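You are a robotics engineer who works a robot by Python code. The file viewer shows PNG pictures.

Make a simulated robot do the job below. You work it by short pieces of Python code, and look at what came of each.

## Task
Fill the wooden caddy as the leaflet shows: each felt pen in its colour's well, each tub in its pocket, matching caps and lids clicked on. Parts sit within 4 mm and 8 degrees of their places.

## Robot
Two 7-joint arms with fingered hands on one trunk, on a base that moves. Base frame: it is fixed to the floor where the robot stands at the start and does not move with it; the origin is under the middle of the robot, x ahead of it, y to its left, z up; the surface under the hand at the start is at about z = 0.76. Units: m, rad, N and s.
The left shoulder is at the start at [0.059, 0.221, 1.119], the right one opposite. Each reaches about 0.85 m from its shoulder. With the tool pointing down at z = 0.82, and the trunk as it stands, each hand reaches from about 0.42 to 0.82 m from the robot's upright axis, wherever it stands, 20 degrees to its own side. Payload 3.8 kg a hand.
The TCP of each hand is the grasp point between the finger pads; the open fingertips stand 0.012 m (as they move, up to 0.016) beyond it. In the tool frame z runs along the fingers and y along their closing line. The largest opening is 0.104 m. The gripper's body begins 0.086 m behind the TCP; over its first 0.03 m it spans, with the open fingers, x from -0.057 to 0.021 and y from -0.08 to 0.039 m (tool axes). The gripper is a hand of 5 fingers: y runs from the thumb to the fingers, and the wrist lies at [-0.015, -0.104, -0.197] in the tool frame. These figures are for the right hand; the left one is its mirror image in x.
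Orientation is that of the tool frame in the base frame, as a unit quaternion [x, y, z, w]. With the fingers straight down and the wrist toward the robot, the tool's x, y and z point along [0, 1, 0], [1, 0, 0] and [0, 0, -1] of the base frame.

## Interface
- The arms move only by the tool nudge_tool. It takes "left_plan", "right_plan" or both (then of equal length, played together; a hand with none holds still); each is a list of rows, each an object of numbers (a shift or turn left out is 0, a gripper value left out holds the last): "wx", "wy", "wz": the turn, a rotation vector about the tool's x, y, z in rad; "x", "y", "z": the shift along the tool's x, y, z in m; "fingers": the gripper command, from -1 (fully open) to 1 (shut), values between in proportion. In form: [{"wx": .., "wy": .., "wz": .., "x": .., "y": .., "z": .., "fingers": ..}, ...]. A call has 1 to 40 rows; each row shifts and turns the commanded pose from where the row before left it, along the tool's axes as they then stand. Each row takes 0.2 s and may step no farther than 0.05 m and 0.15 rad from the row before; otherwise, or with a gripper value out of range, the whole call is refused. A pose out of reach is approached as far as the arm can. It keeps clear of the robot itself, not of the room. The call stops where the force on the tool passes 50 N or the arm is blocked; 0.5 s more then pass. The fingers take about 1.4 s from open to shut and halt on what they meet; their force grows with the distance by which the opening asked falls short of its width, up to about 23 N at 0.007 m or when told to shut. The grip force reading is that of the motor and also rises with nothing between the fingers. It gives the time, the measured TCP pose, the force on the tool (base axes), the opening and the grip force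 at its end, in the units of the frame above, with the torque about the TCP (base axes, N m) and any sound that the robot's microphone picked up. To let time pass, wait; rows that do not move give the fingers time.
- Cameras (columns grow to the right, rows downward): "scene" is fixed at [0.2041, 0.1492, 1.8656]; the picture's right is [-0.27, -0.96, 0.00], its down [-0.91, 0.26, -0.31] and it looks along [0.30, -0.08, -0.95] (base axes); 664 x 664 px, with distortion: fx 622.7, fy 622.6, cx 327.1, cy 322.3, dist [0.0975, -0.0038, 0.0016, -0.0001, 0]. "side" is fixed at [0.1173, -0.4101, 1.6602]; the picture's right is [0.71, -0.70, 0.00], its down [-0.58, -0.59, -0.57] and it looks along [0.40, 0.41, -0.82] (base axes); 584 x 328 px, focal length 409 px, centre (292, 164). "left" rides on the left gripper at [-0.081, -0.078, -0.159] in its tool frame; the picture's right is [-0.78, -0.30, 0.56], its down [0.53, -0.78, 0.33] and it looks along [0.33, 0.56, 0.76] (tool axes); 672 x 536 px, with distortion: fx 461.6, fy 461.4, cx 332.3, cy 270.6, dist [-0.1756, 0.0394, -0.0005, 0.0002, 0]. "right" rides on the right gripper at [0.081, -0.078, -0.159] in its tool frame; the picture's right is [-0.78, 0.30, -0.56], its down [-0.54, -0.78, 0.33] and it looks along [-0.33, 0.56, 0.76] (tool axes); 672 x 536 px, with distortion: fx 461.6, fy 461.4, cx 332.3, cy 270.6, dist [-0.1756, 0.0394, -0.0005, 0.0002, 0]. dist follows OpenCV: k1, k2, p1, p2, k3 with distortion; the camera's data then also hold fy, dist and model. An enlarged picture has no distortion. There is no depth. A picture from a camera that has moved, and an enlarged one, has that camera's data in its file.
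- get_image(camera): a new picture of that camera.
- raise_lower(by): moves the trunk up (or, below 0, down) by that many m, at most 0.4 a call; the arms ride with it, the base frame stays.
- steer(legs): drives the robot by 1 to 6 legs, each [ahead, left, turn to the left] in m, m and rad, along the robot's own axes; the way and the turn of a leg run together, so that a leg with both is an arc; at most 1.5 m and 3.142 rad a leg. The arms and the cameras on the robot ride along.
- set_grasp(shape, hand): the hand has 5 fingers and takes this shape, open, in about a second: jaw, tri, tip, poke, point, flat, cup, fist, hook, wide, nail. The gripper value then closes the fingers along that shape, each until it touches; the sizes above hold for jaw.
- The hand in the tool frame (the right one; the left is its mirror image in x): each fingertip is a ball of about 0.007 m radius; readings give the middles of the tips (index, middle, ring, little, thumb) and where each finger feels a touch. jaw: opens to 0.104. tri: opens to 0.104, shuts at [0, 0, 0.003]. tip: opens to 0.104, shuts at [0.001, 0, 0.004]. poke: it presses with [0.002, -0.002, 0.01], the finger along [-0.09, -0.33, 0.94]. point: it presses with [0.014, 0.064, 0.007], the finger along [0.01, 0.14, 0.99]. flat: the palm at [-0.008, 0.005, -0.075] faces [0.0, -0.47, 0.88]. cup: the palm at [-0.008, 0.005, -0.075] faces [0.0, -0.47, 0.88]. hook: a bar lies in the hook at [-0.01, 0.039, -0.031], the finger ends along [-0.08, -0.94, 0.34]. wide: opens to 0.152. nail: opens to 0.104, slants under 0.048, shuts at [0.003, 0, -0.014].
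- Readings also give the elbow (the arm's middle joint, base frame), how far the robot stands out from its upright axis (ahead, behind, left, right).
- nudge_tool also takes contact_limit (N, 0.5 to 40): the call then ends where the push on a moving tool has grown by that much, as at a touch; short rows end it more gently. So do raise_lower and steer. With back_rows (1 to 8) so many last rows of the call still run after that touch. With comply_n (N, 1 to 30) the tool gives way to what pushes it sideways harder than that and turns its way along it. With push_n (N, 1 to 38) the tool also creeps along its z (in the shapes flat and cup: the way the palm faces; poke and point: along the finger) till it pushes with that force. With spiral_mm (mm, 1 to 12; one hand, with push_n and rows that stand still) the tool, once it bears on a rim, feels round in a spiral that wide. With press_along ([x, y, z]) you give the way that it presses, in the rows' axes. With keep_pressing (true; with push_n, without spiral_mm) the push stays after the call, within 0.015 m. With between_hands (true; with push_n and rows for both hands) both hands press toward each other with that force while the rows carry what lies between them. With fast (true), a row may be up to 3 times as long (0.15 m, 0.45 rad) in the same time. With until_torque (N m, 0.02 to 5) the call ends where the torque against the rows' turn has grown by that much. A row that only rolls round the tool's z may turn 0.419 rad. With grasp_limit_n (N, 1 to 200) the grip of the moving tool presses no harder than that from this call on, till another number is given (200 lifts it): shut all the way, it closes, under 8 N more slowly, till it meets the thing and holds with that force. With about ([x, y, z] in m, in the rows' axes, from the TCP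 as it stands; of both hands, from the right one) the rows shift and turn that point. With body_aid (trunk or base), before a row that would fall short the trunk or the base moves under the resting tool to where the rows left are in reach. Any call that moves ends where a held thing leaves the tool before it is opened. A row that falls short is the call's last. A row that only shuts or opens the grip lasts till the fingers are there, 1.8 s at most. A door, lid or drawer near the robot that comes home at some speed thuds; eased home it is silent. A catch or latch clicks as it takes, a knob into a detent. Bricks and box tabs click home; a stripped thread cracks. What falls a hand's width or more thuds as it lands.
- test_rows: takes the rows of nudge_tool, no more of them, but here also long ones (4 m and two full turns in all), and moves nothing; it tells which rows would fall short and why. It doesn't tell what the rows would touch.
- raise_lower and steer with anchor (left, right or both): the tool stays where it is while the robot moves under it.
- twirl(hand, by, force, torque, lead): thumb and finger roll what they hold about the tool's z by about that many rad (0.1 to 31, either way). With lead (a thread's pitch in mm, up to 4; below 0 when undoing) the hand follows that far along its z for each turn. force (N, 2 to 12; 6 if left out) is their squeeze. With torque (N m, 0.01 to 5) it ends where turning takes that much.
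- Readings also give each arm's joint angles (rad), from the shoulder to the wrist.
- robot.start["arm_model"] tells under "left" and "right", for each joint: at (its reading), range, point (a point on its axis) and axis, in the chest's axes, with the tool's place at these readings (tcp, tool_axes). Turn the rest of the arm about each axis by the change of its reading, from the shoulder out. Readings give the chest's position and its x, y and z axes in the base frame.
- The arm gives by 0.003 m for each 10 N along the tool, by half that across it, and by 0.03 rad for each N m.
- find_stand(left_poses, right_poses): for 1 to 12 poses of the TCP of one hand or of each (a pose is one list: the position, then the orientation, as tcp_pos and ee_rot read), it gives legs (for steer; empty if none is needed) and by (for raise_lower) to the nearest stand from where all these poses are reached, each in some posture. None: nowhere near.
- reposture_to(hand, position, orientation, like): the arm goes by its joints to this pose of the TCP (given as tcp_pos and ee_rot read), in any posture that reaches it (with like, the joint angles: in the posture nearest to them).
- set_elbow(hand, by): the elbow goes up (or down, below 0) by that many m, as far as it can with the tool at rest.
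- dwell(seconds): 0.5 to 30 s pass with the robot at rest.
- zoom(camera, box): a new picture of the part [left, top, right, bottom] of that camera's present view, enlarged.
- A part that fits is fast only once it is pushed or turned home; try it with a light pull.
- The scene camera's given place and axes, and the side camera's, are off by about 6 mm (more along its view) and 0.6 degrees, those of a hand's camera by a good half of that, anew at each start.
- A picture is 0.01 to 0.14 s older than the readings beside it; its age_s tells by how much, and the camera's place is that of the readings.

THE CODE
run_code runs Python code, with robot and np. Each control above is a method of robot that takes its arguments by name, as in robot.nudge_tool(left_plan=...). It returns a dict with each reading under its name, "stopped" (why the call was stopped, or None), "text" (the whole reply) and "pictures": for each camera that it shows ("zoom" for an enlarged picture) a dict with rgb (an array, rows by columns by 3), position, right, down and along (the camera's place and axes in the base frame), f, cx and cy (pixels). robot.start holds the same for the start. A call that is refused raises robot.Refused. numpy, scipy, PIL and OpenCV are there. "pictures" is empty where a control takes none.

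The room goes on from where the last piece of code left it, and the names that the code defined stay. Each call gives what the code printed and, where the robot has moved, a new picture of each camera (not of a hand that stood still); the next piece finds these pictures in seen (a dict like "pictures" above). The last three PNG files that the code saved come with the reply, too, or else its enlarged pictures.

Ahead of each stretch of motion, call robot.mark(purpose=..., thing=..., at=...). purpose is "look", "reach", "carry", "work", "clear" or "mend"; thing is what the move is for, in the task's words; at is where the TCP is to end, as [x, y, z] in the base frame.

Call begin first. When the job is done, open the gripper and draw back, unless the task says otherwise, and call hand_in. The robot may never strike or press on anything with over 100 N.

Request:
begin()

```text
The code runs in /workdir/runs/start0.
time_s: 0.0
left_tcp_pos: [0.5006, 0.1516, 1.0317]
left_ee_rot: [0.707, 0.707, -0.001, 0.0]
left_wrist_force: [0.3, -0.1, 0.6]
left_torque: [-0.01, 0.03, -0.01]
left_width: 0.1036
left_gripper_force: 0.1
left_shape: jaw
left_fingertips: [[-0.006, 0.0576, 0.003], [0.011, 0.0592, 0.0034], [0.0277, 0.0604, 0.0], [0.043, 0.0559, -0.0185], [-0.0005, -0.0585, 0.0022]]
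left_joint angles: [1.126, 0.569, -0.51, 2.108, 0.717, -2.009, 0.766]
left_elbow: [0.2821, 0.3655, 0.9917]
right_tcp_pos: [0.5344, -0.2671, 1.0694]
right_ee_rot: [0.707, 0.707, 0.0, 0.0]
right_wrist_force: [0.2, -0.7, 0.4]
right_torque: [0.05, -0.03, -0.03]
right_width: 0.1038
right_gripper_force: 0.0
right_shape: jaw
right_fingertips: [[0.0062, 0.0586, 0.0034], [-0.0113, 0.0583, 0.0043], [-0.0286, 0.0587, -0.0002], [-0.0433, 0.0563, -0.0191], [0.0003, -0.0583, 0.0019]]
right_joint angles: [1.333, 0.997, -0.621, 1.929, 1.096, -1.714, 0.641]
right_elbow: [0.2299, -0.4559, 1.0753]
trunk travel left (down, up): [-0.2, 0.256]
robot x, y, heading: [0.0007, -0.0003, 0.005]
stands out: [0.61, 0.318, 0.44, 0.536]
chest position: [0.0199, 0.0001, 1.1267]
chest axes: [[0.9851, 0.0, -0.1722], [0.0, 1.0, 0.0], [0.1722, 0.0, 0.9851]]
at 0 s; pictures: scene, right, left, side
```

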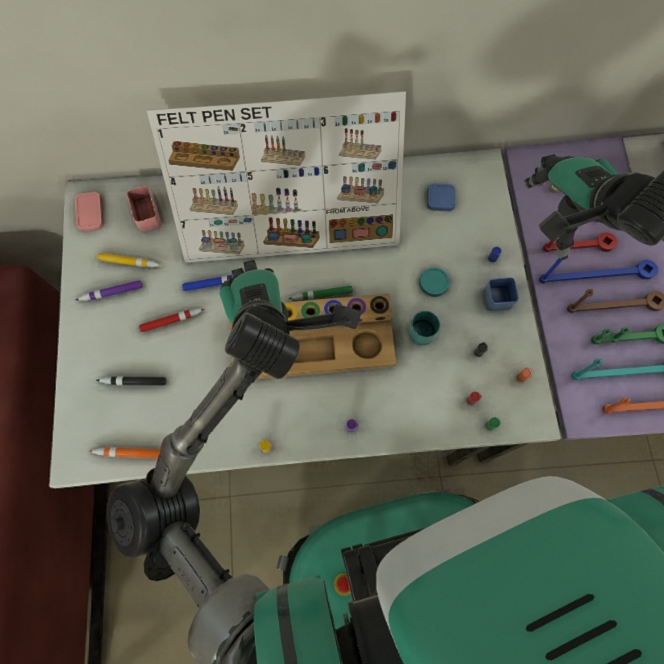

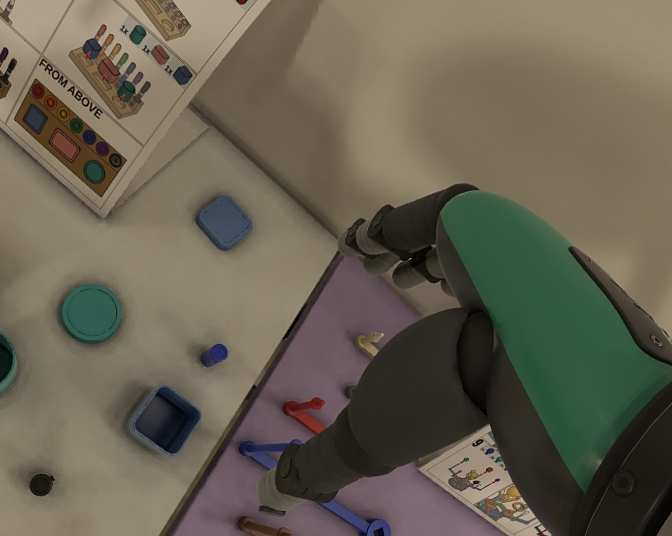

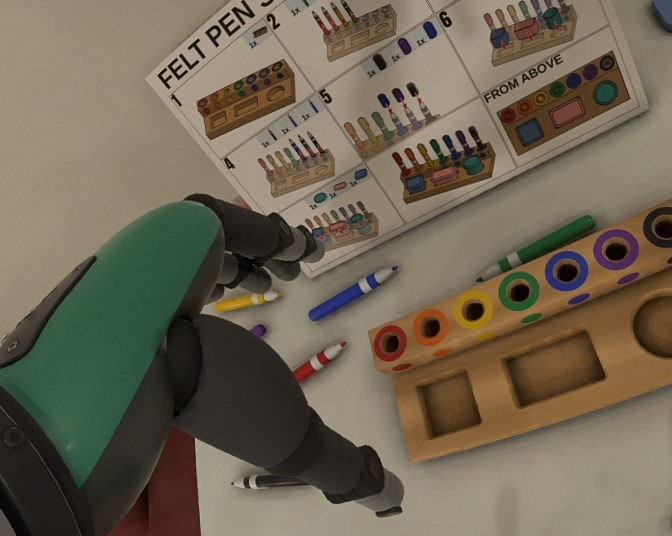

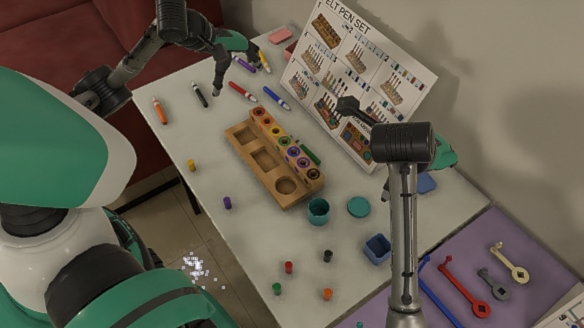

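```python
print(robot.start.keys())
for k,v in robot.start['pictures'].items():
    print(k, {a:(b if a!='rgb' else b.shape) for a,b in v.items()})
print(robot.start['arm_model'])
z=robot.zoom(camera='scene', box=[145,85,415,265])
print(z['text'])
z=robot.zoom(camera='left', box=[140,0,400,260])
z=robot.zoom(camera='left', box=[380,0,660,240])
```

```text
dict_keys(['stopped', 'text', 'time_s', 'left_tcp_pos', 'left_ee_rot', 'left_wrist_force', 'left_torque', 'left_width', 'left_gripper_force', 'left_shape', 'left_fingertips', 'left_joint angles', 'left_elbow', 'right_tcp_pos', 'right_ee_rot', 'right_wrist_force', 'right_torque', 'right_width', 'right_gripper_force', 'right_shape', 'right_fingertips', 'right_joint angles', 'right_elbow', 'trunk travel left (down, up)', 'robot x, y, heading', 'stands out', 'chest position', 'chest axes', 'pictures', 'arm_model'])
scene {'position': array([0.2041, 0.1492, 1.8656]), 'right': array([-0.2698, -0.9629,  0.    ]), 'down': array([-0.914 ,  0.2561, -0.3145]), 'along': array([ 0.3029, -0.0849, -0.9493]), 'f': 622.7, 'cx': 327.1, 'cy': 322.3, 'fy': 622.6, 'dist': array([ 0.0975, -0.0038,  0.0016, -0.0001,  0.    ]), 'model': 'radial', 'age_s': 0.024, 'rgb': (664, 664, 3)}
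right {'position': array([ 0.4554, -0.186 ,  1.2277]), 'right': array([ 0.296 , -0.7765,  0.5562]), 'down': array([-0.7781, -0.5338, -0.3312]), 'along': array([ 0.5541, -0.3348, -0.7622]), 'f': 461.6, 'cx': 332.3, 'cy': 270.6, 'fy': 461.4, 'dist': array([-0.1756,  0.0394, -0.0005,  0.0002,  0.    ]), 'model': 'radial', 'age_s': 0.019, 'rgb': (536, 672, 3)}
left {'position': array([0.4225, 0.0719, 1.1912]), 'right': array([-0.2958, -0.7753, -0.558 ]), 'down': array([-0.7771,  0.535 , -0.3313]), 'along': array([ 0.5555,  0.3357, -0.7607]), 'f': 461.6, 'cx': 332.3, 'cy': 270.6, 'fy': 461.4, 'dist': array([-0.1756,  0.0394, -0.0005,  0.0002,  0.    ]), 'model': 'radial', 'age_s': 0.037, 'rgb': (536, 672, 3)}
side {'position': array([ 0.1173, -0.4101,  1.6602]), 'right': array([ 0.713 , -0.7012,  0.    ]), 'down': array([-0.5755, -0.5852, -0.5713]), 'along': array([ 0.4006,  0.4074, -0.8207]), 'f': 409.3, 'cx': 292.0, 'cy': 164.0, 'age_s': 0.021, 'rgb': (328, 584, 3)}
{'left': {'at': [1.12661, 0.56845, -0.50911, 2.10766, 0.71768, -2.00835, 0.76655], 'range': [[-1.15192, 2.96706], [-0.40143, 2.56563], [-2.56563, 2.56563], [0.03491, 2.51327], [-2.86234, 2.86234], [-2.00713, 2.00713], [-3.00197, 3.00197]], 'point': [[0.0396, 0.1521, 0.0002], [0.0396, 0.2211, 0.0002], [0.1063, 0.2683, -0.0315], [0.28, 0.3662, -0.0855], [0.3229, 0.3077, -0.0041], [0.3534, 0.1676, 0.1667], [0.3936, 0.1676, 0.1292]], 'axis': [[0.0, -1.0, 0.0], [0.4295, 0.0, 0.9031], [-0.7611, -0.5383, 0.362], [0.2152, -0.7359, -0.642], [-0.1366, 0.6282, -0.766], [-0.4738, -0.7205, -0.5064], [-0.7302, -0.0001, 0.6833]], 'slides': [False, False, False, False, False, False, False], 'tcp': [0.4902, 0.1526, -0.0096], 'tool_axes': [[-0.0002, 1.0, -0.0001], [0.9851, 0.0002, 0.1719], [0.1719, 0.0, -0.9851]]}, 'right': {'at':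 [1.33378, 0.99588, -0.62204, 1.92859, 1.09642, -1.71391, 0.64054], 'range': [[-1.15192, 2.96706], [-0.40143, 2.56563], [-2.56563, 2.56563], [0.03491, 2.51327], [-2.86234, 2.86234], [-2.00713, 2.00713], [-3.00197, 3.00197]], 'point': [[0.0396, -0.152, 0.0002], [0.0396, -0.2211, 0.0002], [0.086, -0.2946, -0.011], [0.2137, -0.4568, -0.017], [0.2813, -0.4147, 0.0575], [0.3792, -0.283, 0.2085], [0.4193, -0.283, 0.1709]], 'axis': [[0.0, -1.0, 0.0], [-0.2346, 0.0, -0.9721], [0.5286, -0.8392, -0.1275], [-0.5263, -0.4419, 0.7265], [0.4388, 0.5907, 0.6772], [0.4076, -0.8024, 0.4359], [0.7301, -0.0004, -0.6834]], 'slides': [False, False, False, False, False, False, False], 'tcp': [0.5159, -0.2681, 0.0321], 'tool_axes': [[0.001, 1.0, 0.0005], [0.9851, -0.0011, 0.1718], [0.1718, 0.0003, -0.9851]]}}
2.48 times; it has an f, cx and cy of its own
at 0 s; pictures: 002_zoom.png, 003_zoom.png, 004_zoom.png
```

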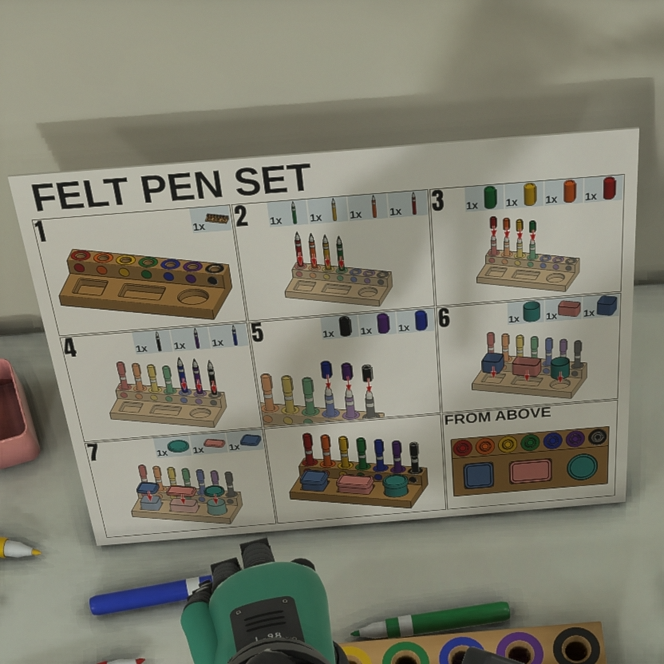

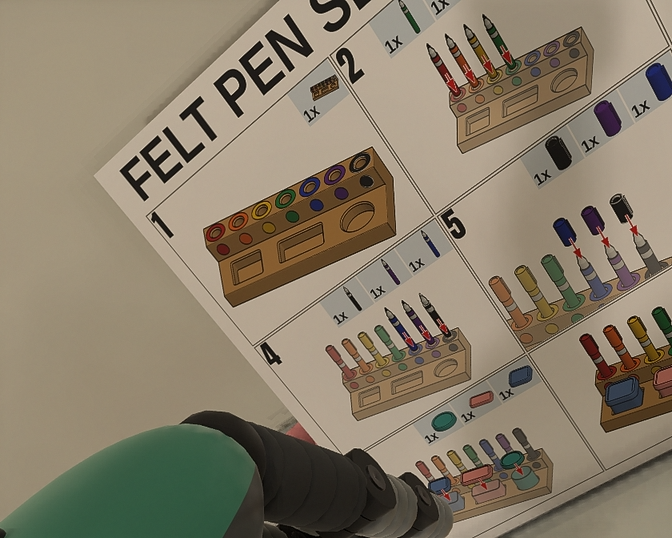

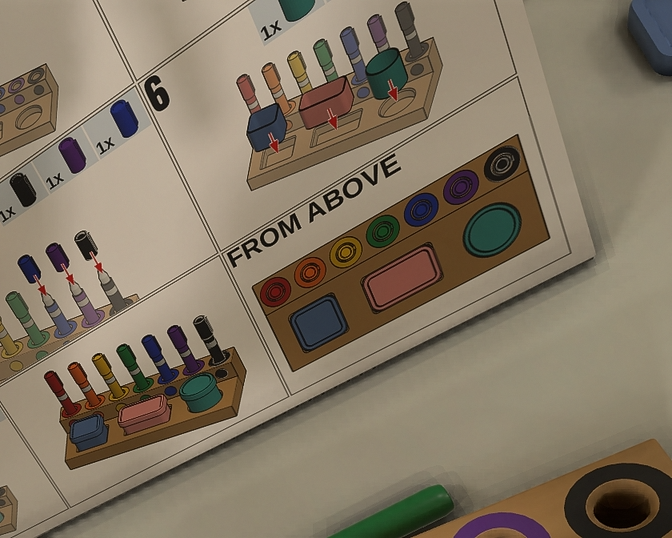

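```python
import os
print(os.getcwd(), os.listdir('.'))
z=robot.zoom(camera='scene', box=[60,170,240,350])
z=robot.zoom(camera='scene', box=[390,170,570,350])
z=robot.zoom(camera='scene', box=[390,290,560,460])
```

```text
/workdir/runs/start0 ['now.json', '.link', '.new', '.mark', '.shown', 'printed.txt', 'pics']
at 0 s; pictures: 005_zoom.png, 006_zoom.png, 007_zoom.png
```

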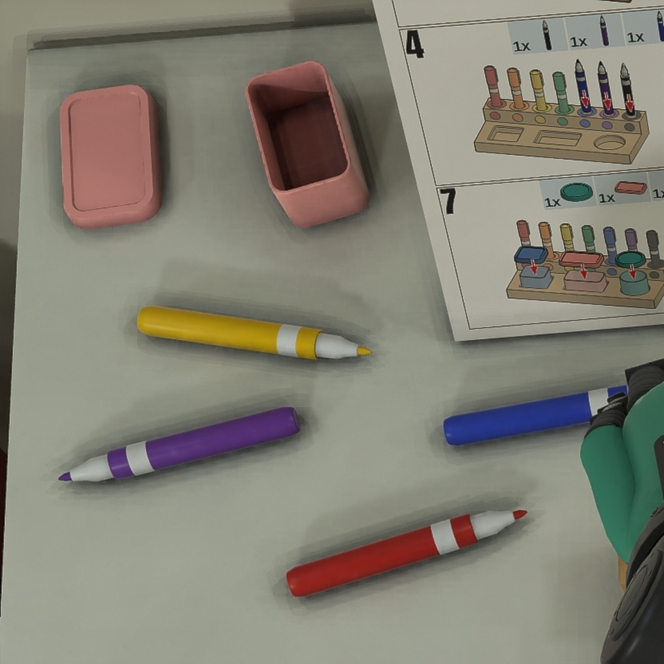

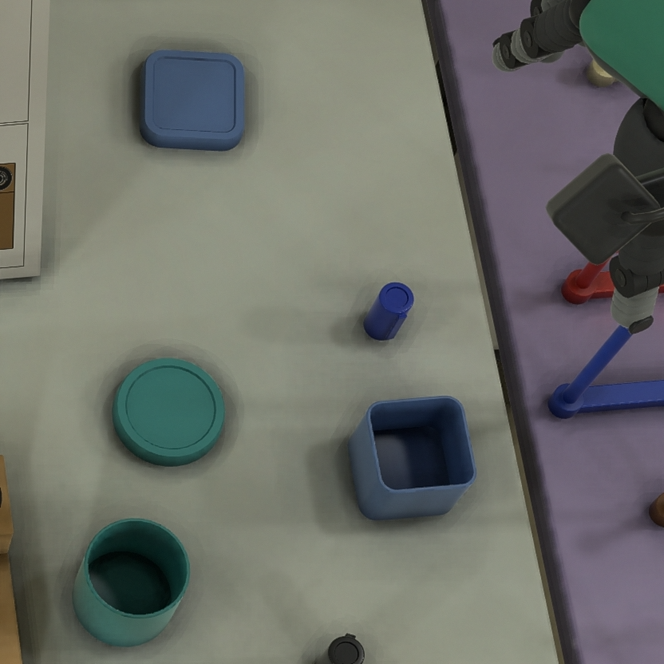

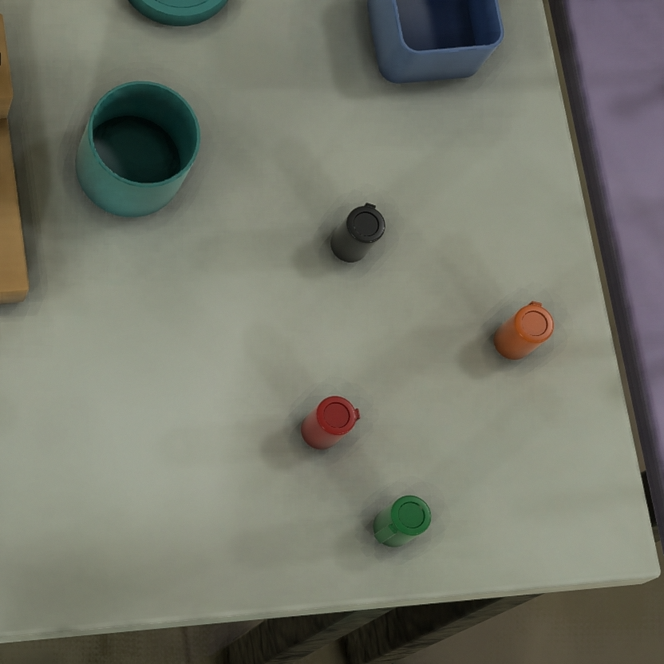

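```python
z=robot.zoom(camera='scene', box=[240,270,420,450])
z=robot.zoom(camera='side', box=[210,80,350,220])
z=robot.zoom(camera='side', box=[260,180,410,320])
```

```text
at 0 s; pictures: 008_zoom.png, 009_zoom.png, 010_zoom.png
```

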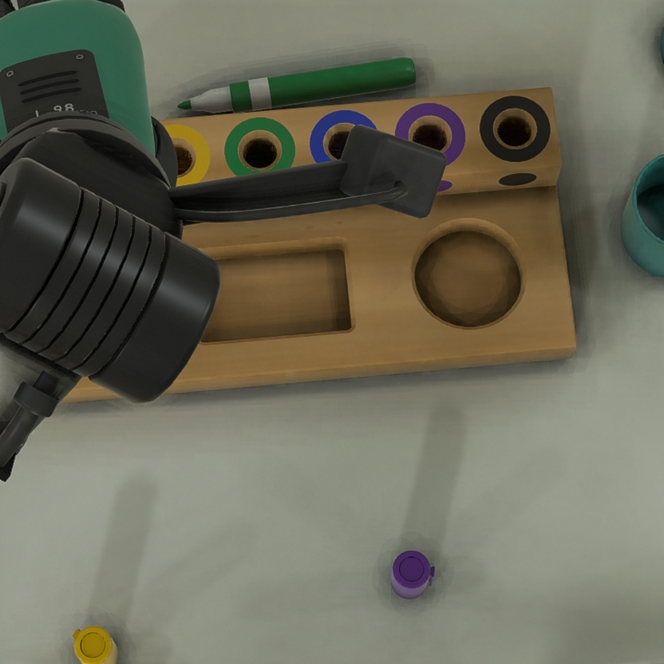

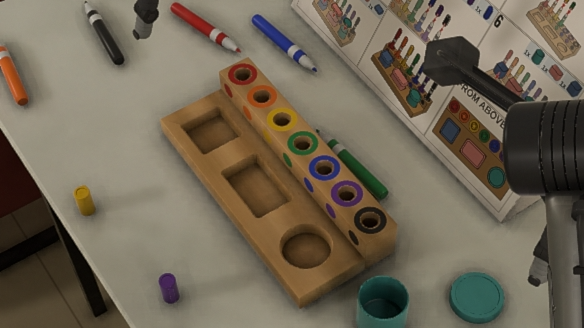

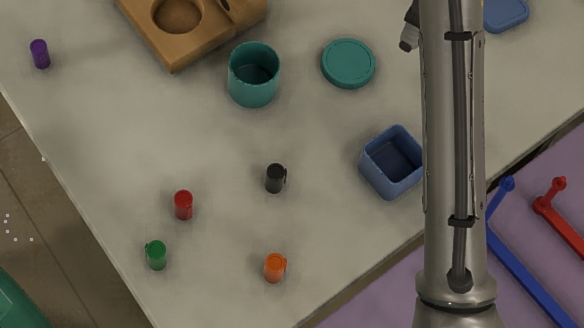

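```python
import numpy as np, cv2, json
from scipy.spatial.transform import Rotation as Rot
from scipy.optimize import least_squares
from PIL import Image, ImageDraw
np.set_printoptions(precision=4, suppress=True, linewidth=160)
P0=robot.start['pictures']
def Kof(p):
    return np.array([[p['f'],0,p['cx']],[0,p.get('fy',p['f']),p['cy']],[0,0,1.]])
def Rof(p):
    R=np.array([p['right'],p['down'],p['along']]).T
    u,s,vt=np.linalg.svd(R); return u@vt
def ray(p,uv):
    d=np.array(p.get('dist',np.zeros(5)),float) if p.get('dist') is not None else np.zeros(5)
    n=cv2.undistortPointsIter(np.array([[uv]],float),Kof(p),d,None,None,(3,50,1e-10))[0,0]
    v=Rof(p)@np.array([n[0],n[1],1]); return np.array(p['position'],float), v/np.linalg.norm(v)
def onz(p,uv,z):
    o,v=ray(p,uv); return o+v*(z-o[2])/v[2]
def proj(p,X):
    X=np.atleast_2d(np.array(X,float)); c=(X-np.array(p['position']))@Rof(p)
    d=np.array(p.get('dist',np.zeros(5)),float) if p.get('dist') is not None else np.zeros(5)
    x=c[:,0]/c[:,2]; y=c[:,1]/c[:,2]; r2=x*x+y*y
    k=1+d[0]*r2+d[1]*r2**2+d[4]*r2**3
    xd=x*k+2*d[2]*x*y+d[3]*(r2+2*x*x); yd=y*k+d[2]*(r2+2*y*y)+2*d[3]*x*y
    K=Kof(p); return np.c_[K[0,0]*xd+K[0,2],K[1,1]*yd+K[1,2]]
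def tri(obs):
    A=np.zeros((3,3)); b=np.zeros(3); rs=[]
    for p,uv in obs:
        o,v=ray(p,uv); M=np.eye(3)-np.outer(v,v); A+=M; b+=M@o; rs.append((o,M))
    X=np.linalg.solve(A,b); return X,[round(float(np.linalg.norm(M@(X-o))*1000),1) for o,M in rs]
S=P0['scene'];D=P0['side'];L=P0['left'];Rr=P0['right']
for n,uv in dict(tblFL=(51,487),tblFR=(558,438),tblBL=(66,180),tblBR=(502,148),leafL=(184,262),leafR=(400,245),
   yel_tail=(98,257),yel_tip=(160,265),pur_tail=(142,284),pur_tip=(76,300),red_tail=(139,328),red_tip=(204,310),blk_tail=(167,381),blk_tip=(96,381),or_tip=(90,452),blue_tail=(183,287),gr_tail=(353,290),gr_tip=(289,299),
   pinklid=(89,211),pinktub=(146,217),bluelid=(441,197),teallid=(434,282),tealtub=(423,332),bluetub=(499,298),capY=(265,447),capP=(351,426),capK=(480,351),capR=(473,400),capG=(492,425),capO=(522,377),capB=(493,257)).items():
    print(n,onz(S,uv,0.765))
print('black well',tri([(S,(380,304)),(D,(313,174)),(L,(664,227))]))
print('green well',tri([(S,(310,311)),(D,(293,150.5)),(L,(519,291))]))
print('teal lid',tri([(S,(434,281)),(D,(359,207)),(Rr,(91,312))]))
print('red tip',tri([(S,(204,310)),(D,(256,101)),(L,(347,343))]))
print('leaflet top left', tri([(S,(148,111)),(L,(146,77))]))
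print('leaflet top right', tri([(S,(406,92)),(D,(439,77))]))
print(os.listdir('pics'))
```

```text
tblFL [0.4007 0.5738 0.765 ]
tblFR [ 0.2452 -0.2765  0.765 ]
tblBL [0.9791 0.4664 0.765 ]
tblBR [ 0.8177 -0.3899  0.765 ]
leafL [0.7462 0.2815 0.765 ]
leafR [ 0.6691 -0.1278  0.765 ]
yel_tail [0.7992 0.4351 0.765 ]
yel_tip [0.7521 0.3264 0.765 ]
pur_tail [0.7227 0.366  0.765 ]
pur_tip [0.7232 0.4876 0.765 ]
red_tail [0.6382 0.387  0.765 ]
red_tip [0.6406 0.2656 0.765 ]
blk_tail [0.5261 0.357  0.765 ]
blk_tip [0.5605 0.4768 0.765 ]
or_tip [0.4398 0.5048 0.765 ]
blue_tail [0.6963 0.2937 0.765 ]
gr_tail [ 0.6041 -0.0138  0.765 ]
gr_tip [0.6192 0.1074 0.765 ]
pinklid [0.9003 0.4352 0.765 ]
pinktub [0.8593 0.3326 0.765 ]
bluelid [ 0.7464 -0.2372  0.765 ]
teallid [ 0.5782 -0.1662  0.765 ]
tealtub [ 0.4893 -0.1148  0.765 ]
bluetub [ 0.5147 -0.2722  0.765 ]
capY [0.3647 0.2162 0.765 ]
capP [0.3589 0.0621 0.765 ]
capK [ 0.4271 -0.2028  0.765 ]
capR [ 0.3455 -0.1595  0.765 ]
capG [ 0.2953 -0.176   0.765 ]
capO [ 0.3618 -0.2576  0.765 ]
capB [ 0.5966 -0.2906  0.765 ]
black well (array([ 0.5533, -0.0436,  0.8018]), [4.7, 1.1, 4.5])
green well (array([0.5984, 0.08  , 0.7397]), [7.3, 3.4, 8.6])
teal lid (array([ 0.5892, -0.1701,  0.7503]), [4.1, 1.2, 4.5])
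red tip (array([0.6336, 0.2658, 0.7771]), [2.6, 2.3, 2.8])
leaflet top left (array([0.8778, 0.2553, 1.0292]), [6.4, 6.4])
leaflet top right (array([ 0.818 , -0.1551,  1.0246]), [5.3, 5.3])
['001_scene.png', '001_right.png', '007_zoom.json', '004_zoom.png', '008_zoom.png', '000_scene.png', '003_zoom.json', '005_zoom.png', '000_left.json', '001_right.json', '000_left.png', '002_zoom.json', '000_scene.json', '007_zoom.png', '001_side.png', '001_side.json', '010_zoom.json', '008_zoom.json', '009_zoom.png', '000_right.png', '001_left.png', '001_left.json', '006_zoom.json', '006_zoom.png', '004_zoom.json', '000_side.json', '010_zoom.png', '003_zoom.png', '009_zoom.json', '002_zoom.png', '005_zoom.json', '001_scene.json', '000_right.json', '000_side.png']
at 0 s; pictures: none, as the robot has not moved
```

```python
Z={}
def zm(name,cam,box):
    r=robot.zoom(camera=cam,box=[int(b) for b in box]); p=r['pictures']['zoom']; p['cam']=cam; Z[name]=p; return p
p=zm('L_cad1','left',[350,250,550,480])
print({a:(b if a!='rgb' else b.shape) for a,b in p.items()})
zm('L_cad2','left',[490,190,672,420])
zm('D_cad','side',[215,95,335,215]);
```

```text
{'position': array([0.4225, 0.0719, 1.1912]), 'right': array([-0.2958, -0.7753, -0.558 ]), 'down': array([-0.7771,  0.535 , -0.3313]), 'along': array([ 0.5555,  0.3357, -0.7607]), 'f': 996.9, 'cx': 61.7, 'cy': 46.1, 'age_s': 0.037, 'rgb': (538, 672, 3), 'cam': 'left'}
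at 0 s; pictures: 011_zoom.png, 012_zoom.png, 013_zoom.png
```

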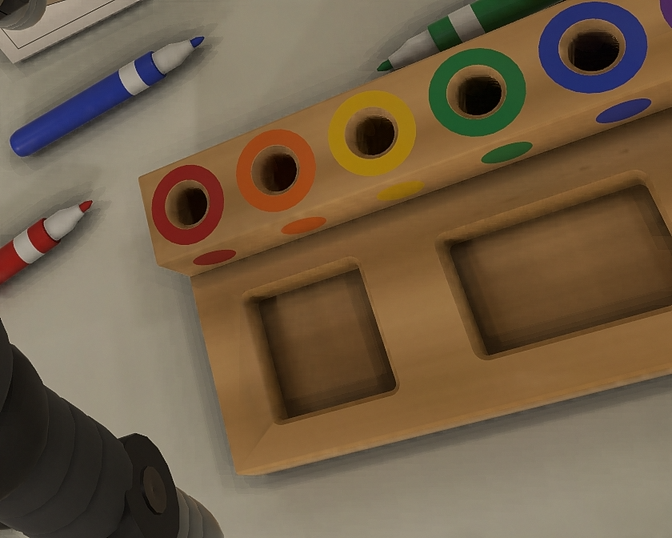

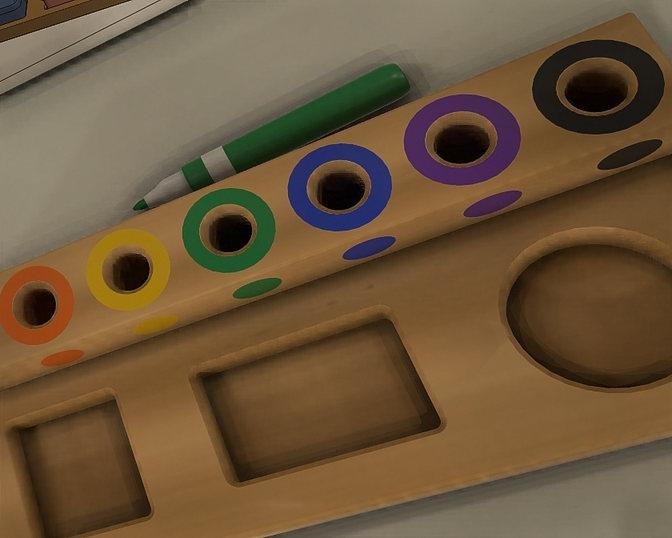

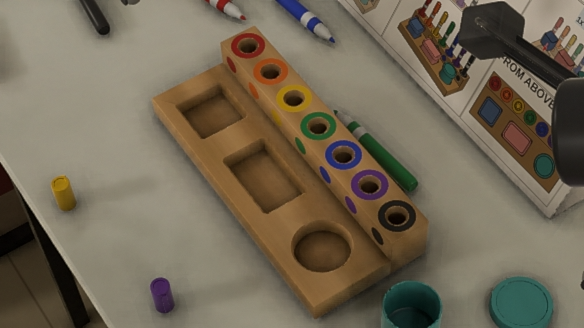

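```python
def ringfit(p,uv,rad,thr=None):
    # outer edge of a coloured ring by radial search, then ellipse fit
    im=cv2.GaussianBlur(p['rgb'].astype(np.float32),(0,0),0.7)
    lab=cv2.cvtColor(im/255,cv2.COLOR_RGB2Lab)
    c=np.array(uv,float); ax=np.array(rad[:2],float); ang=rad[2] if len(rad)>2 else 0
    for it in range(3):
        pts=[]
        for t in np.linspace(0,2*np.pi,90,endpoint=False):
            e=np.array([ax[0]*np.cos(t),ax[1]*np.sin(t)]); a=np.radians(ang)
            e=np.array([[np.cos(a),-np.sin(a)],[np.sin(a),np.cos(a)]])@e
            w=0.2 if it==0 else 0.1
            s=np.linspace(1-w,1+w,41); q=c+s[:,None]*e
            v=cv2.remap(lab,q[:,0].astype(np.float32)[None],q[:,1].astype(np.float32)[None],cv2.INTER_LINEAR)[0]
            g=np.linalg.norm(v[2:]-v[:-2],axis=1); k=np.argmax(g); lo,hi=max(0,k-4),min(len(g),k+5)
            ww=np.maximum(g[lo:hi]-0.5*g[k],0); kk=(ww*np.arange(lo,hi)).sum()/ww.sum()
            pts.append(c+(1-w+(kk+1)*2*w/40)*e)
        pts=np.array(pts,np.float32); keep=np.ones(len(pts),bool)
        for j in range(4):
            (cx,cy),(w_,h_),an=cv2.fitEllipse(pts[keep]); a=np.radians(an)
            d=(pts-[cx,cy])@np.array([[np.cos(a),-np.sin(a)],[np.sin(a),np.cos(a)]])
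            r=(np.hypot(d[:,0]/(w_/2),d[:,1]/(h_/2))-1)*(w_+h_)/4
            keep=np.abs(r)<max(0.4,2*np.median(np.abs(r)))
        c=np.array([cx,cy]); ax=np.array([w_/2,h_/2]); ang=an
    return c,ax,ang,pts[keep]
zm('S_cad','scene',[280,270,400,390])
zm('S_pens1','scene',[70,235,210,375])
zm('S_pens2','scene',[70,350,210,490]);
```

```text
at 0 s; pictures: 014_zoom.png, 015_zoom.png, 016_zoom.png
```

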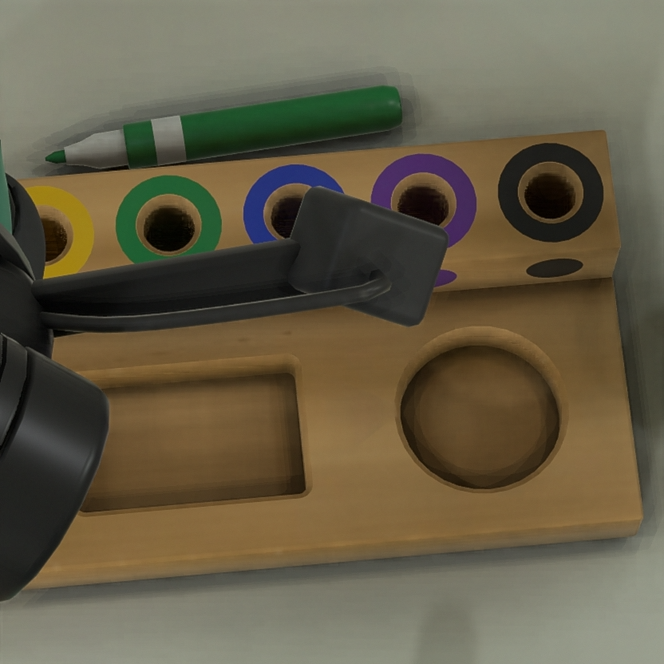

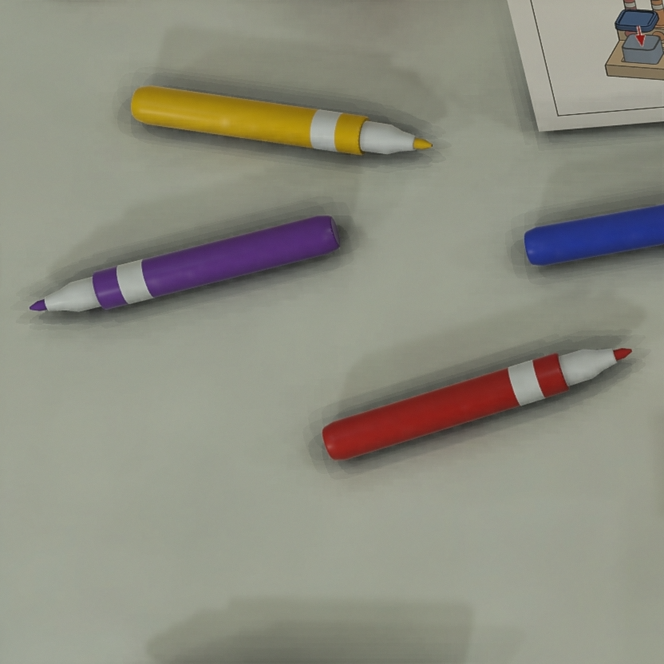

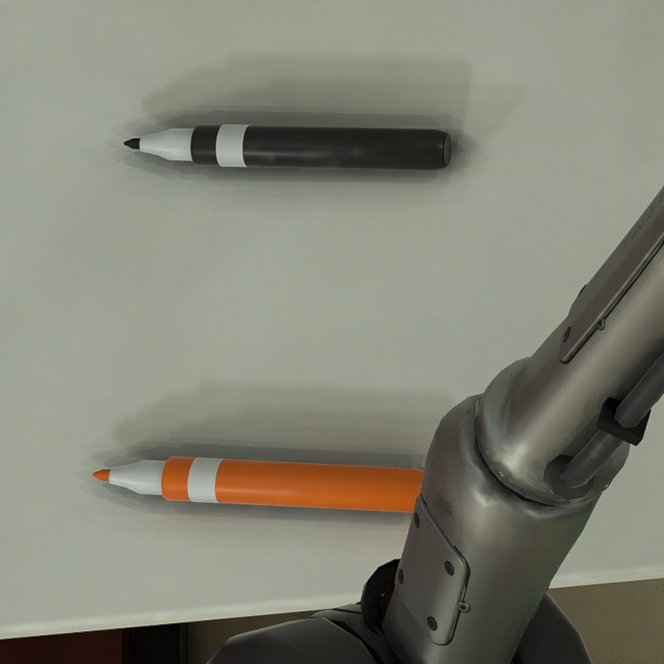

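```python
zm('R_1','right',[0,180,280,400])
zm('R_2','right',[0,330,260,536])
zm('D_pens','side',[140,20,320,130]);
```

```text
at 0 s; pictures: 017_zoom.png, 018_zoom.png, 019_zoom.png
```

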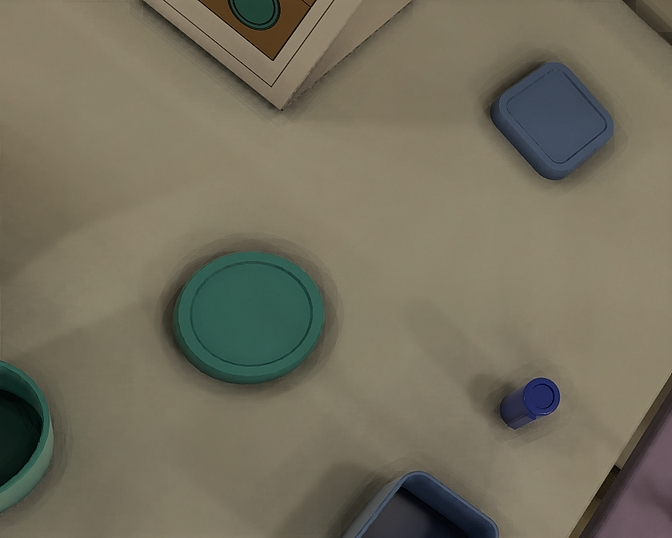

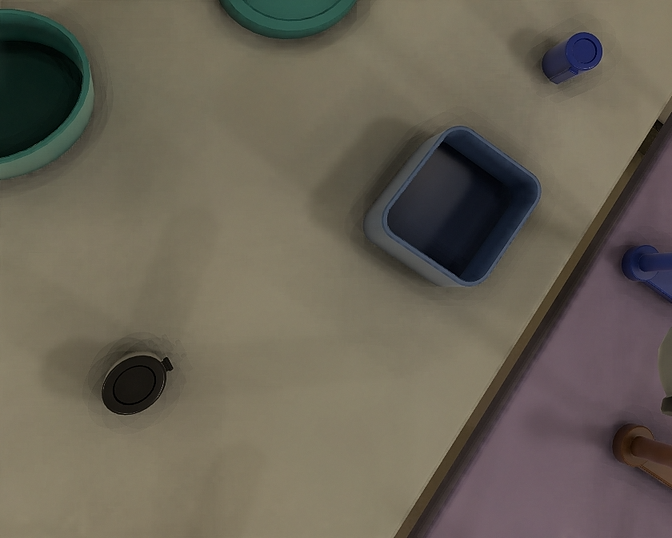

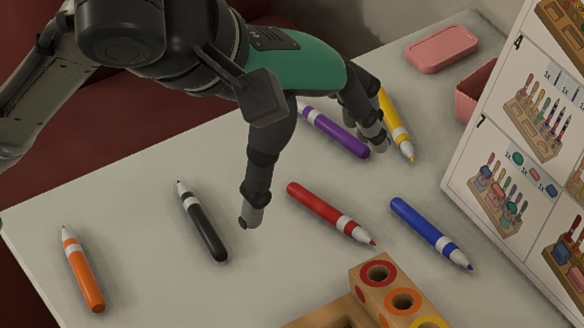

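```python
zm('L_tips','left',[210,250,410,410])
zm('L_blk','left',[200,420,340,530])
zm('L_leaf','left',[470,20,672,180]);
```

```text
at 0 s; pictures: 020_zoom.png, 021_zoom.png, 022_zoom.png
```

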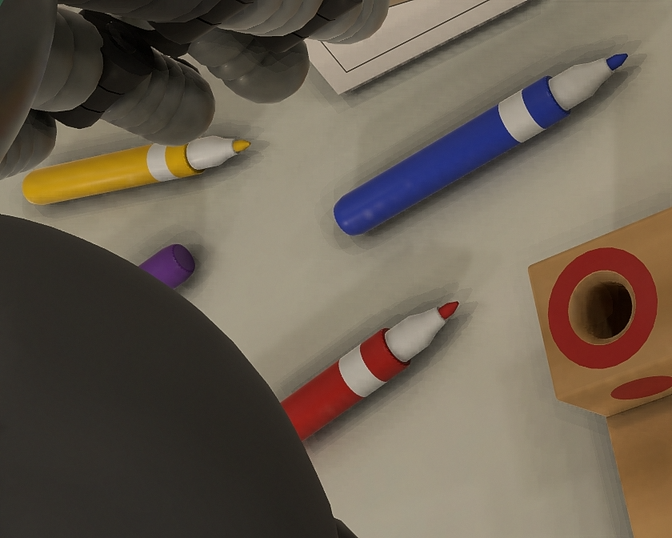

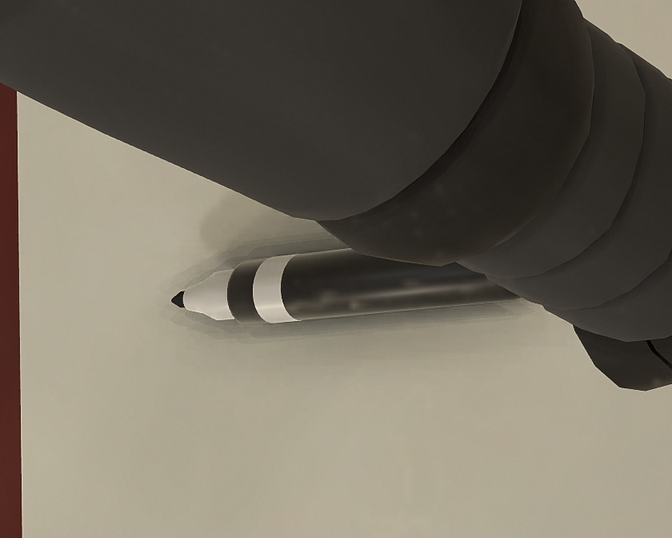

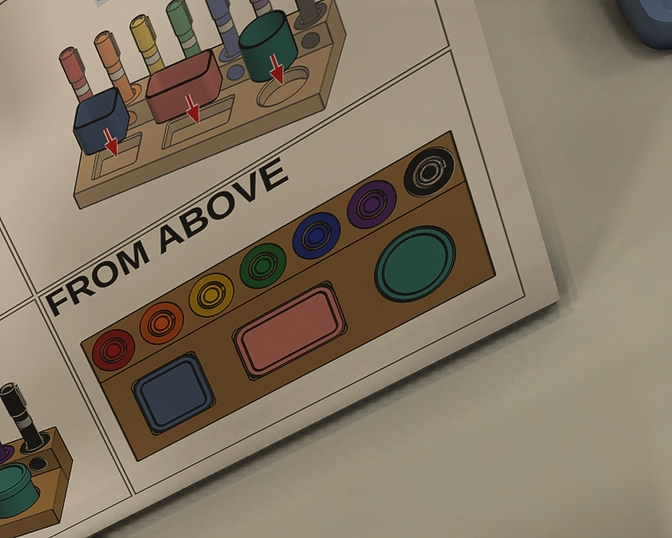

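```python
zm('S_r1','scene',[385,175,525,315])
zm('S_r2','scene',[400,300,540,440])
zm('D_r','side',[255,190,405,310]);
```

```text
at 0 s; pictures: 023_zoom.png, 024_zoom.png, 025_zoom.png
```

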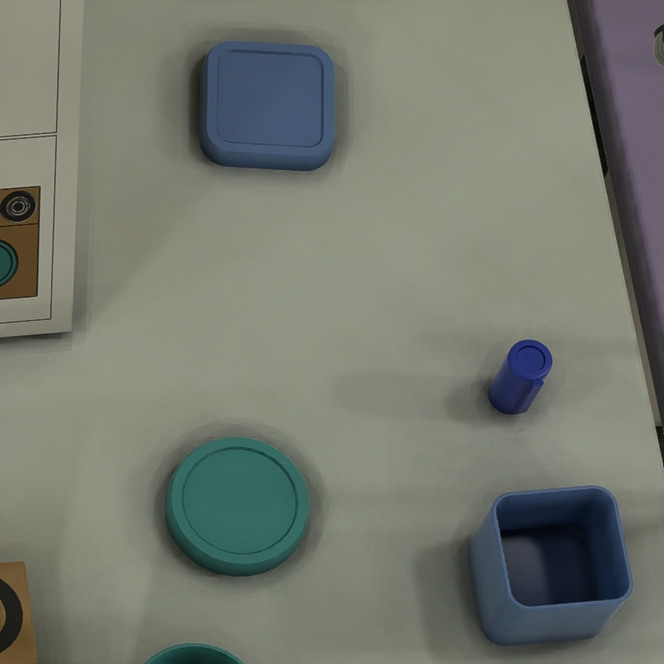

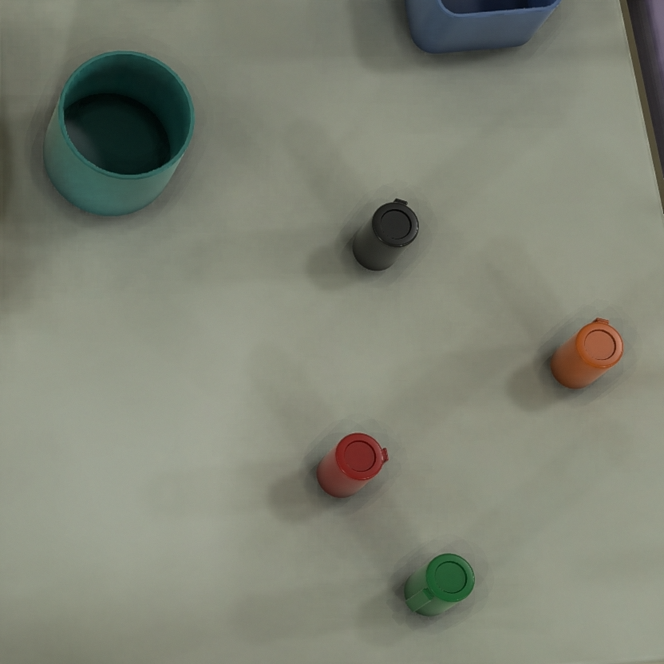

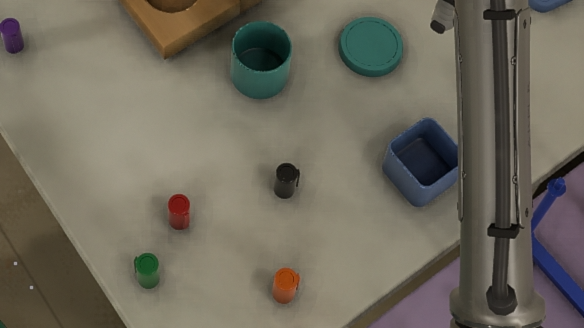

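```python
zm('S_leaf','scene',[300,160,420,280])
zm('S_pink','scene',[60,160,200,300])
zm('R_leaf','right',[0,50,200,230]);
```

```text
at 0 s; pictures: 026_zoom.png, 027_zoom.png, 028_zoom.png
```

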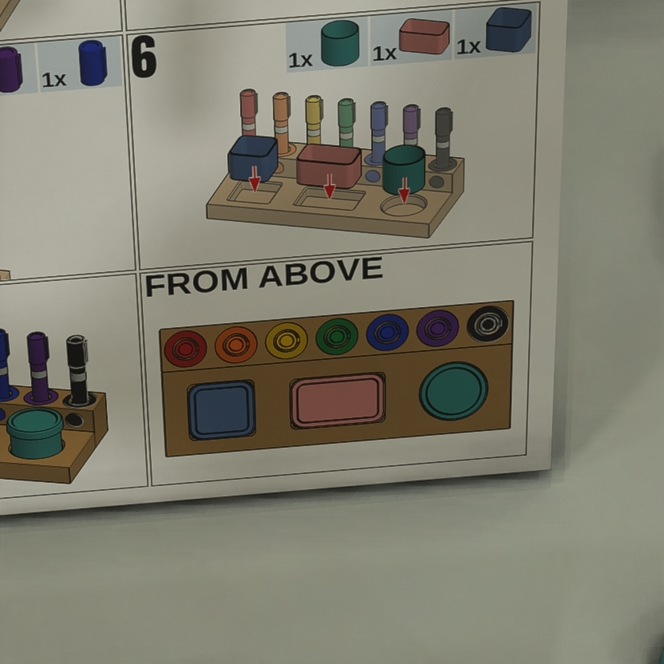

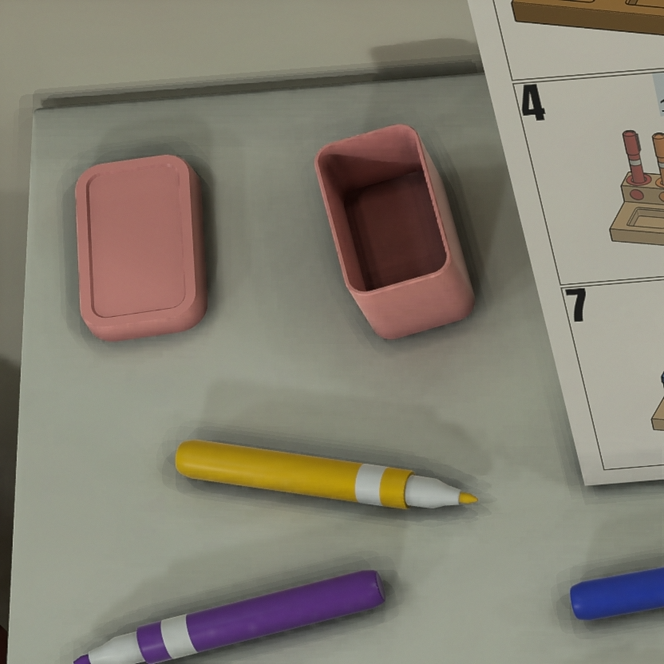

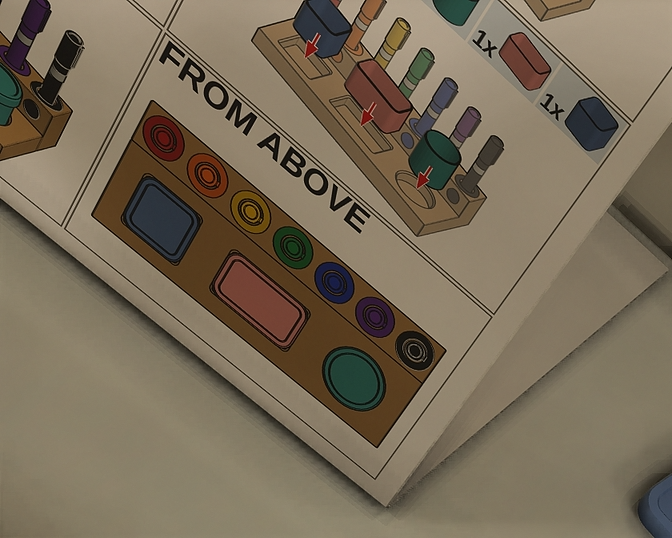

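```python
OBS=[]  # (point name, picture, uv)
def ob(n,z,uv): OBS.append((n,Z[z] if isinstance(z,str) else z,np.array(uv,float)))
def circ_center(p,pts,z):
    # centre of a horizontal circle, perspective-correct -> pixel
    W=np.array([onz(p,q,z) for q in pts]); A=np.c_[2*W[:,:2],np.ones(len(W))]; s=np.linalg.lstsq(A,(W[:,:2]**2).sum(1),rcond=None)[0]
    r=np.sqrt(s[2]+s[0]**2+s[1]**2); return proj(p,[s[0],s[1],z])[0],r
def obring(n,z,uv,rad,zz):
    c,ax,an,pts=ringfit(Z[z],uv,rad); cc,r=circ_center(Z[z],pts,zz); print(n,z,c.round(1),ax.round(1),cc.round(1),round(r*1000,2),len(pts)); ob(n,z,cc)
for n,z,uv,rad in [('wR','L_cad1',(188,205),(36,40,0)),('wO','L_cad1',(276,170),(40,41,0)),('wY','L_cad1',(372,133),(44,42,0)),('wG','L_cad1',(477,92),(48,44,0)),
   ('wB','L_cad2',(340,187),(52,43,-10)),('wP','L_cad2',(462,139),(59,45,-10)),('wK','L_cad2',(598,87),(66,46,-10)),
   ('wK','S_cad',(551,192),(53,50,0)),('wG','S_cad',(169,227),(53,51,0)),
   ('wR','D_cad',(248,45),(17,13,0)),('wO','D_cad',(271,71),(17,13,0)),('wY','D_cad',(294,98),(18,14,0)),('wG','D_cad',(318,126),(18,14,0)),('wB','D_cad',(343,155),(18,15,0)),('wP','D_cad',(369,185),(19,15,0)),('wK','D_cad',(397,216),(19,16,0))]:
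    obring(n,z,uv,rad,0.805)
for n,z,uv in [('tR','S_pens1',(631,351)),('tR','L_tips',(458,303)),('tR','D_pens',(376,244.5)),
 ('tY','S_pens1',(432,146)),('tY','L_tips',(250,144)),('tY','D_pens',(413.5,163)),
 ('tB','L_tips',(627,56)),('tB','D_pens',(473,269)),('tK','S_pens2',(124,143)),('tK','L_blk',(172,300)),('tK','D_pens',(178,180)),
 ('tO','S_pens2',(93,475)),('tO','D_pens',(62,225)),('tG','S_cad',(46,159)),('tG','L_cad1',(377,69)),('tG','D_cad',(335,111)),
 ('f1','S_leaf',(526.5,454.5)),('f1','L_leaf',(524.5,295.5)),('f1','R_leaf',(376,478)),
 ('f2','S_leaf',(160,329)),('f2','L_leaf',(81,343)),('f2','R_leaf',(152,100)),
 ('f3','S_leaf',(513,300.5)),('f3','L_leaf',(451,130.5)),('f3','R_leaf',(446,350)),
 ('f4','S_leaf',(166,456)),('f4','L_leaf',(137,461)),('f4','R_leaf',(92,215)),
 ('f5','S_leaf',(510,429)),('f5','L_leaf',(495.5,276)),('f5','R_leaf',(377.5,446)),
 ('lT','S_r1',(238,500)),('lT','R_1',(251,313)),('lT','D_r',(372,43)),
 ('cB','S_r1',(530,359)),('cB','R_1',(542,396)),('cK','S_r2',(395,224)),('cK','R_2',(134,385)),('cK','D_r',(287,172)),
 ('cR','S_r2',(359,456)),('cR','D_r',(179,203)),('cG','S_r2',(450,577)),('cG','D_r',(147,263)),('cO','S_r2',(600,344)),('cO','D_r',(286,278)),
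 ('lB','S_r1',(270,98)),('lB','R_1',(555,118))]:
    ob(n,z,uv)
CAMS=['scene','side','left','right']
CORR={c:np.zeros(6) for c in CAMS}
def cor(p,C=None):
    d=(C or CORR)[p['cam']]; R=Rof(p); q=dict(p); q['position']=np.array(p['position'])+R@d[:3]; R2=R@Rot.from_rotvec(d[3:]).as_matrix()
    q['right'],q['down'],q['along']=R2.T; return q
for k in P0: P0[k]['cam']=k
def BA(groups=('w','t','c'),extra=None,verbose=True,sig=0.6):
    names=sorted(set(o[0] for o in OBS)); X0=[]
    for n in names:
        o=[(cor(p),uv) for m,p,uv in OBS if m==n]
        X0.append(tri(o)[0] if len(o)>1 else onz(o[0][0],o[0][1],0.78))
    idx={n:i for i,n in enumerate(names)}
    def res(x,det=False):
        C={c:x[6*i:6*i+6] for i,c in enumerate(CAMS)}; X=x[24:].reshape(-1,3); r=[]; dd=[]
        cache={}
        for n,p,uv in OBS:
            if id(p) not in cache: cache[id(p)]=cor(p,C)
            q=cache[id(p)]; e=(proj(q,X[idx[n]])[0]-uv)/p['f']*np.linalg.norm(X[idx[n]]-q['position'])*1000
            r+=list(e/sig); dd.append((n,p['cam'],e.round(2)))
        for c in CAMS:
            s=1 if c in('scene','side') else 0.55
            r+=list(C[c][:3]/(np.array([.004,.004,.007])*s))+list(C[c][3:]/(np.radians(0.4)*s))
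        for g in groups:
            zs=np.array([X[idx[n],2] for n in names if n[0]==g and len(n)==2]); r+=list((zs-zs.mean())/0.0004)
        if extra: r+=list(extra({n:X[idx[n]] for n in names},C))
        return dd if det else np.array(r)
    x0=np.r_[np.concatenate([CORR[c] for c in CAMS]),np.ravel(X0)]
    s=least_squares(res,x0,loss='soft_l1',f_scale=2,x_scale=0.001)
    for i,c in enumerate(CAMS): CORR[c]=s.x[6*i:6*i+6]; print(c,(CORR[c][:3]*1000).round(1),np.degrees(CORR[c][3:]).round(2))
    PT={n:s.x[24:].reshape(-1,3)[idx[n]] for n in names}
    dd=res(s.x,True); print('rms mm',np.sqrt(np.mean([e@e for _,_,e in dd])), [(n,c,e) for n,c,e in dd if e@e>0.8])
    if verbose:
        for n in names: print(n,PT[n])
    return PT
PT=BA()
```

```text
wR L_cad1 [187.3 204.4] [35.5 40.6] [186.6 203.9] 17.73 90
wO L_cad1 [275.4 170.2] [38.8 42.2] [274.5 169.6] 17.73 87
wY L_cad1 [371.6 132.8] [42.  44.9] [370.5 132.2] 17.83 89
wG L_cad1 [476.8  92. ] [43.9 49. ] [475.5  91.4] 17.75 89
wB L_cad2 [339.3 186.9] [43.6 52.2] [337.8 186.4] 17.74 89
wP L_cad2 [461.8 139.3] [45.4 58.5] [460.1 138.8] 17.75 89
wK L_cad2 [597.9  86.5] [47.1 66.1] [595.8  85.9] 17.75 90
wK S_cad [550.3 192.1] [49.4 52.9] [550.3 191.9] 17.23 90
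wG S_cad [168.1 224.2] [49.3 53. ] [168.1 224.2] 17.22 62
wR D_cad [247.6  45.3] [12.7 17.1] [247.6  45.2] 17.42 79
wO D_cad [270.2  71.1] [13.2 17.4] [270.2  70.9] 17.5 80
wY D_cad [293.6  97.8] [13.7 18. ] [293.6  97.6] 17.66 82
wG D_cad [317.8 125.6] [14.2 17.9] [317.8 125.5] 17.39 86
wB D_cad [343.1 154.5] [14.7 18.3] [343.1 154.3] 17.4 83
wP D_cad [369.2 184.4] [15.2 18.7] [369.2 184.2] 17.41 81
wK D_cad [396.5 215.6] [15.7 19. ] [396.5 215.4] 17.32 84
scene [ -0.5   0.4 -16.5] [ 0.12 -0.2  -1.  ]
side [ 1.8 -2.2  7.1] [ 0.18 -0.17 -0.14]
left [ 1.5 -1.  -1.9] [0.25 0.11 0.05]
right [-1.8  0.1 -0.5] [-0.08 -0.04  0.11]
rms mm 0.3397407975557388 []
cB [ 0.6078 -0.292   0.7926]
cG [ 0.2997 -0.1788  0.7926]
cK [ 0.4329 -0.2039  0.7926]
cO [ 0.3686 -0.2626  0.7927]
cR [ 0.3512 -0.1611  0.7926]
f1 [ 0.6844 -0.1163  0.7684]
f2 [0.7362 0.0049 0.8238]
f3 [ 0.7162 -0.1151  0.8246]
f4 [0.7112 0.0091 0.7779]
f5 [ 0.6909 -0.1111  0.7787]
lB [ 0.7598 -0.236   0.7664]
lT [ 0.5879 -0.1669  0.7663]
tB [0.6904 0.1814 0.7626]
tG [0.6247 0.1142 0.7624]
tK [0.558  0.4869 0.7625]
tO [0.4355 0.5159 0.7626]
tR [0.644  0.2728 0.7626]
tY [0.7518 0.3343 0.7625]
wB [0.5652 0.0411 0.8133]
wG [0.5722 0.0825 0.8133]
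wK [ 0.5515 -0.0421  0.8134]
wO [0.5858 0.1654 0.8133]
wP [ 0.5583 -0.0005  0.8133]
wR [0.5926 0.2068 0.8133]
wY [0.5789 0.124  0.8133]
at 0 s; pictures: none, as the robot has not moved
```

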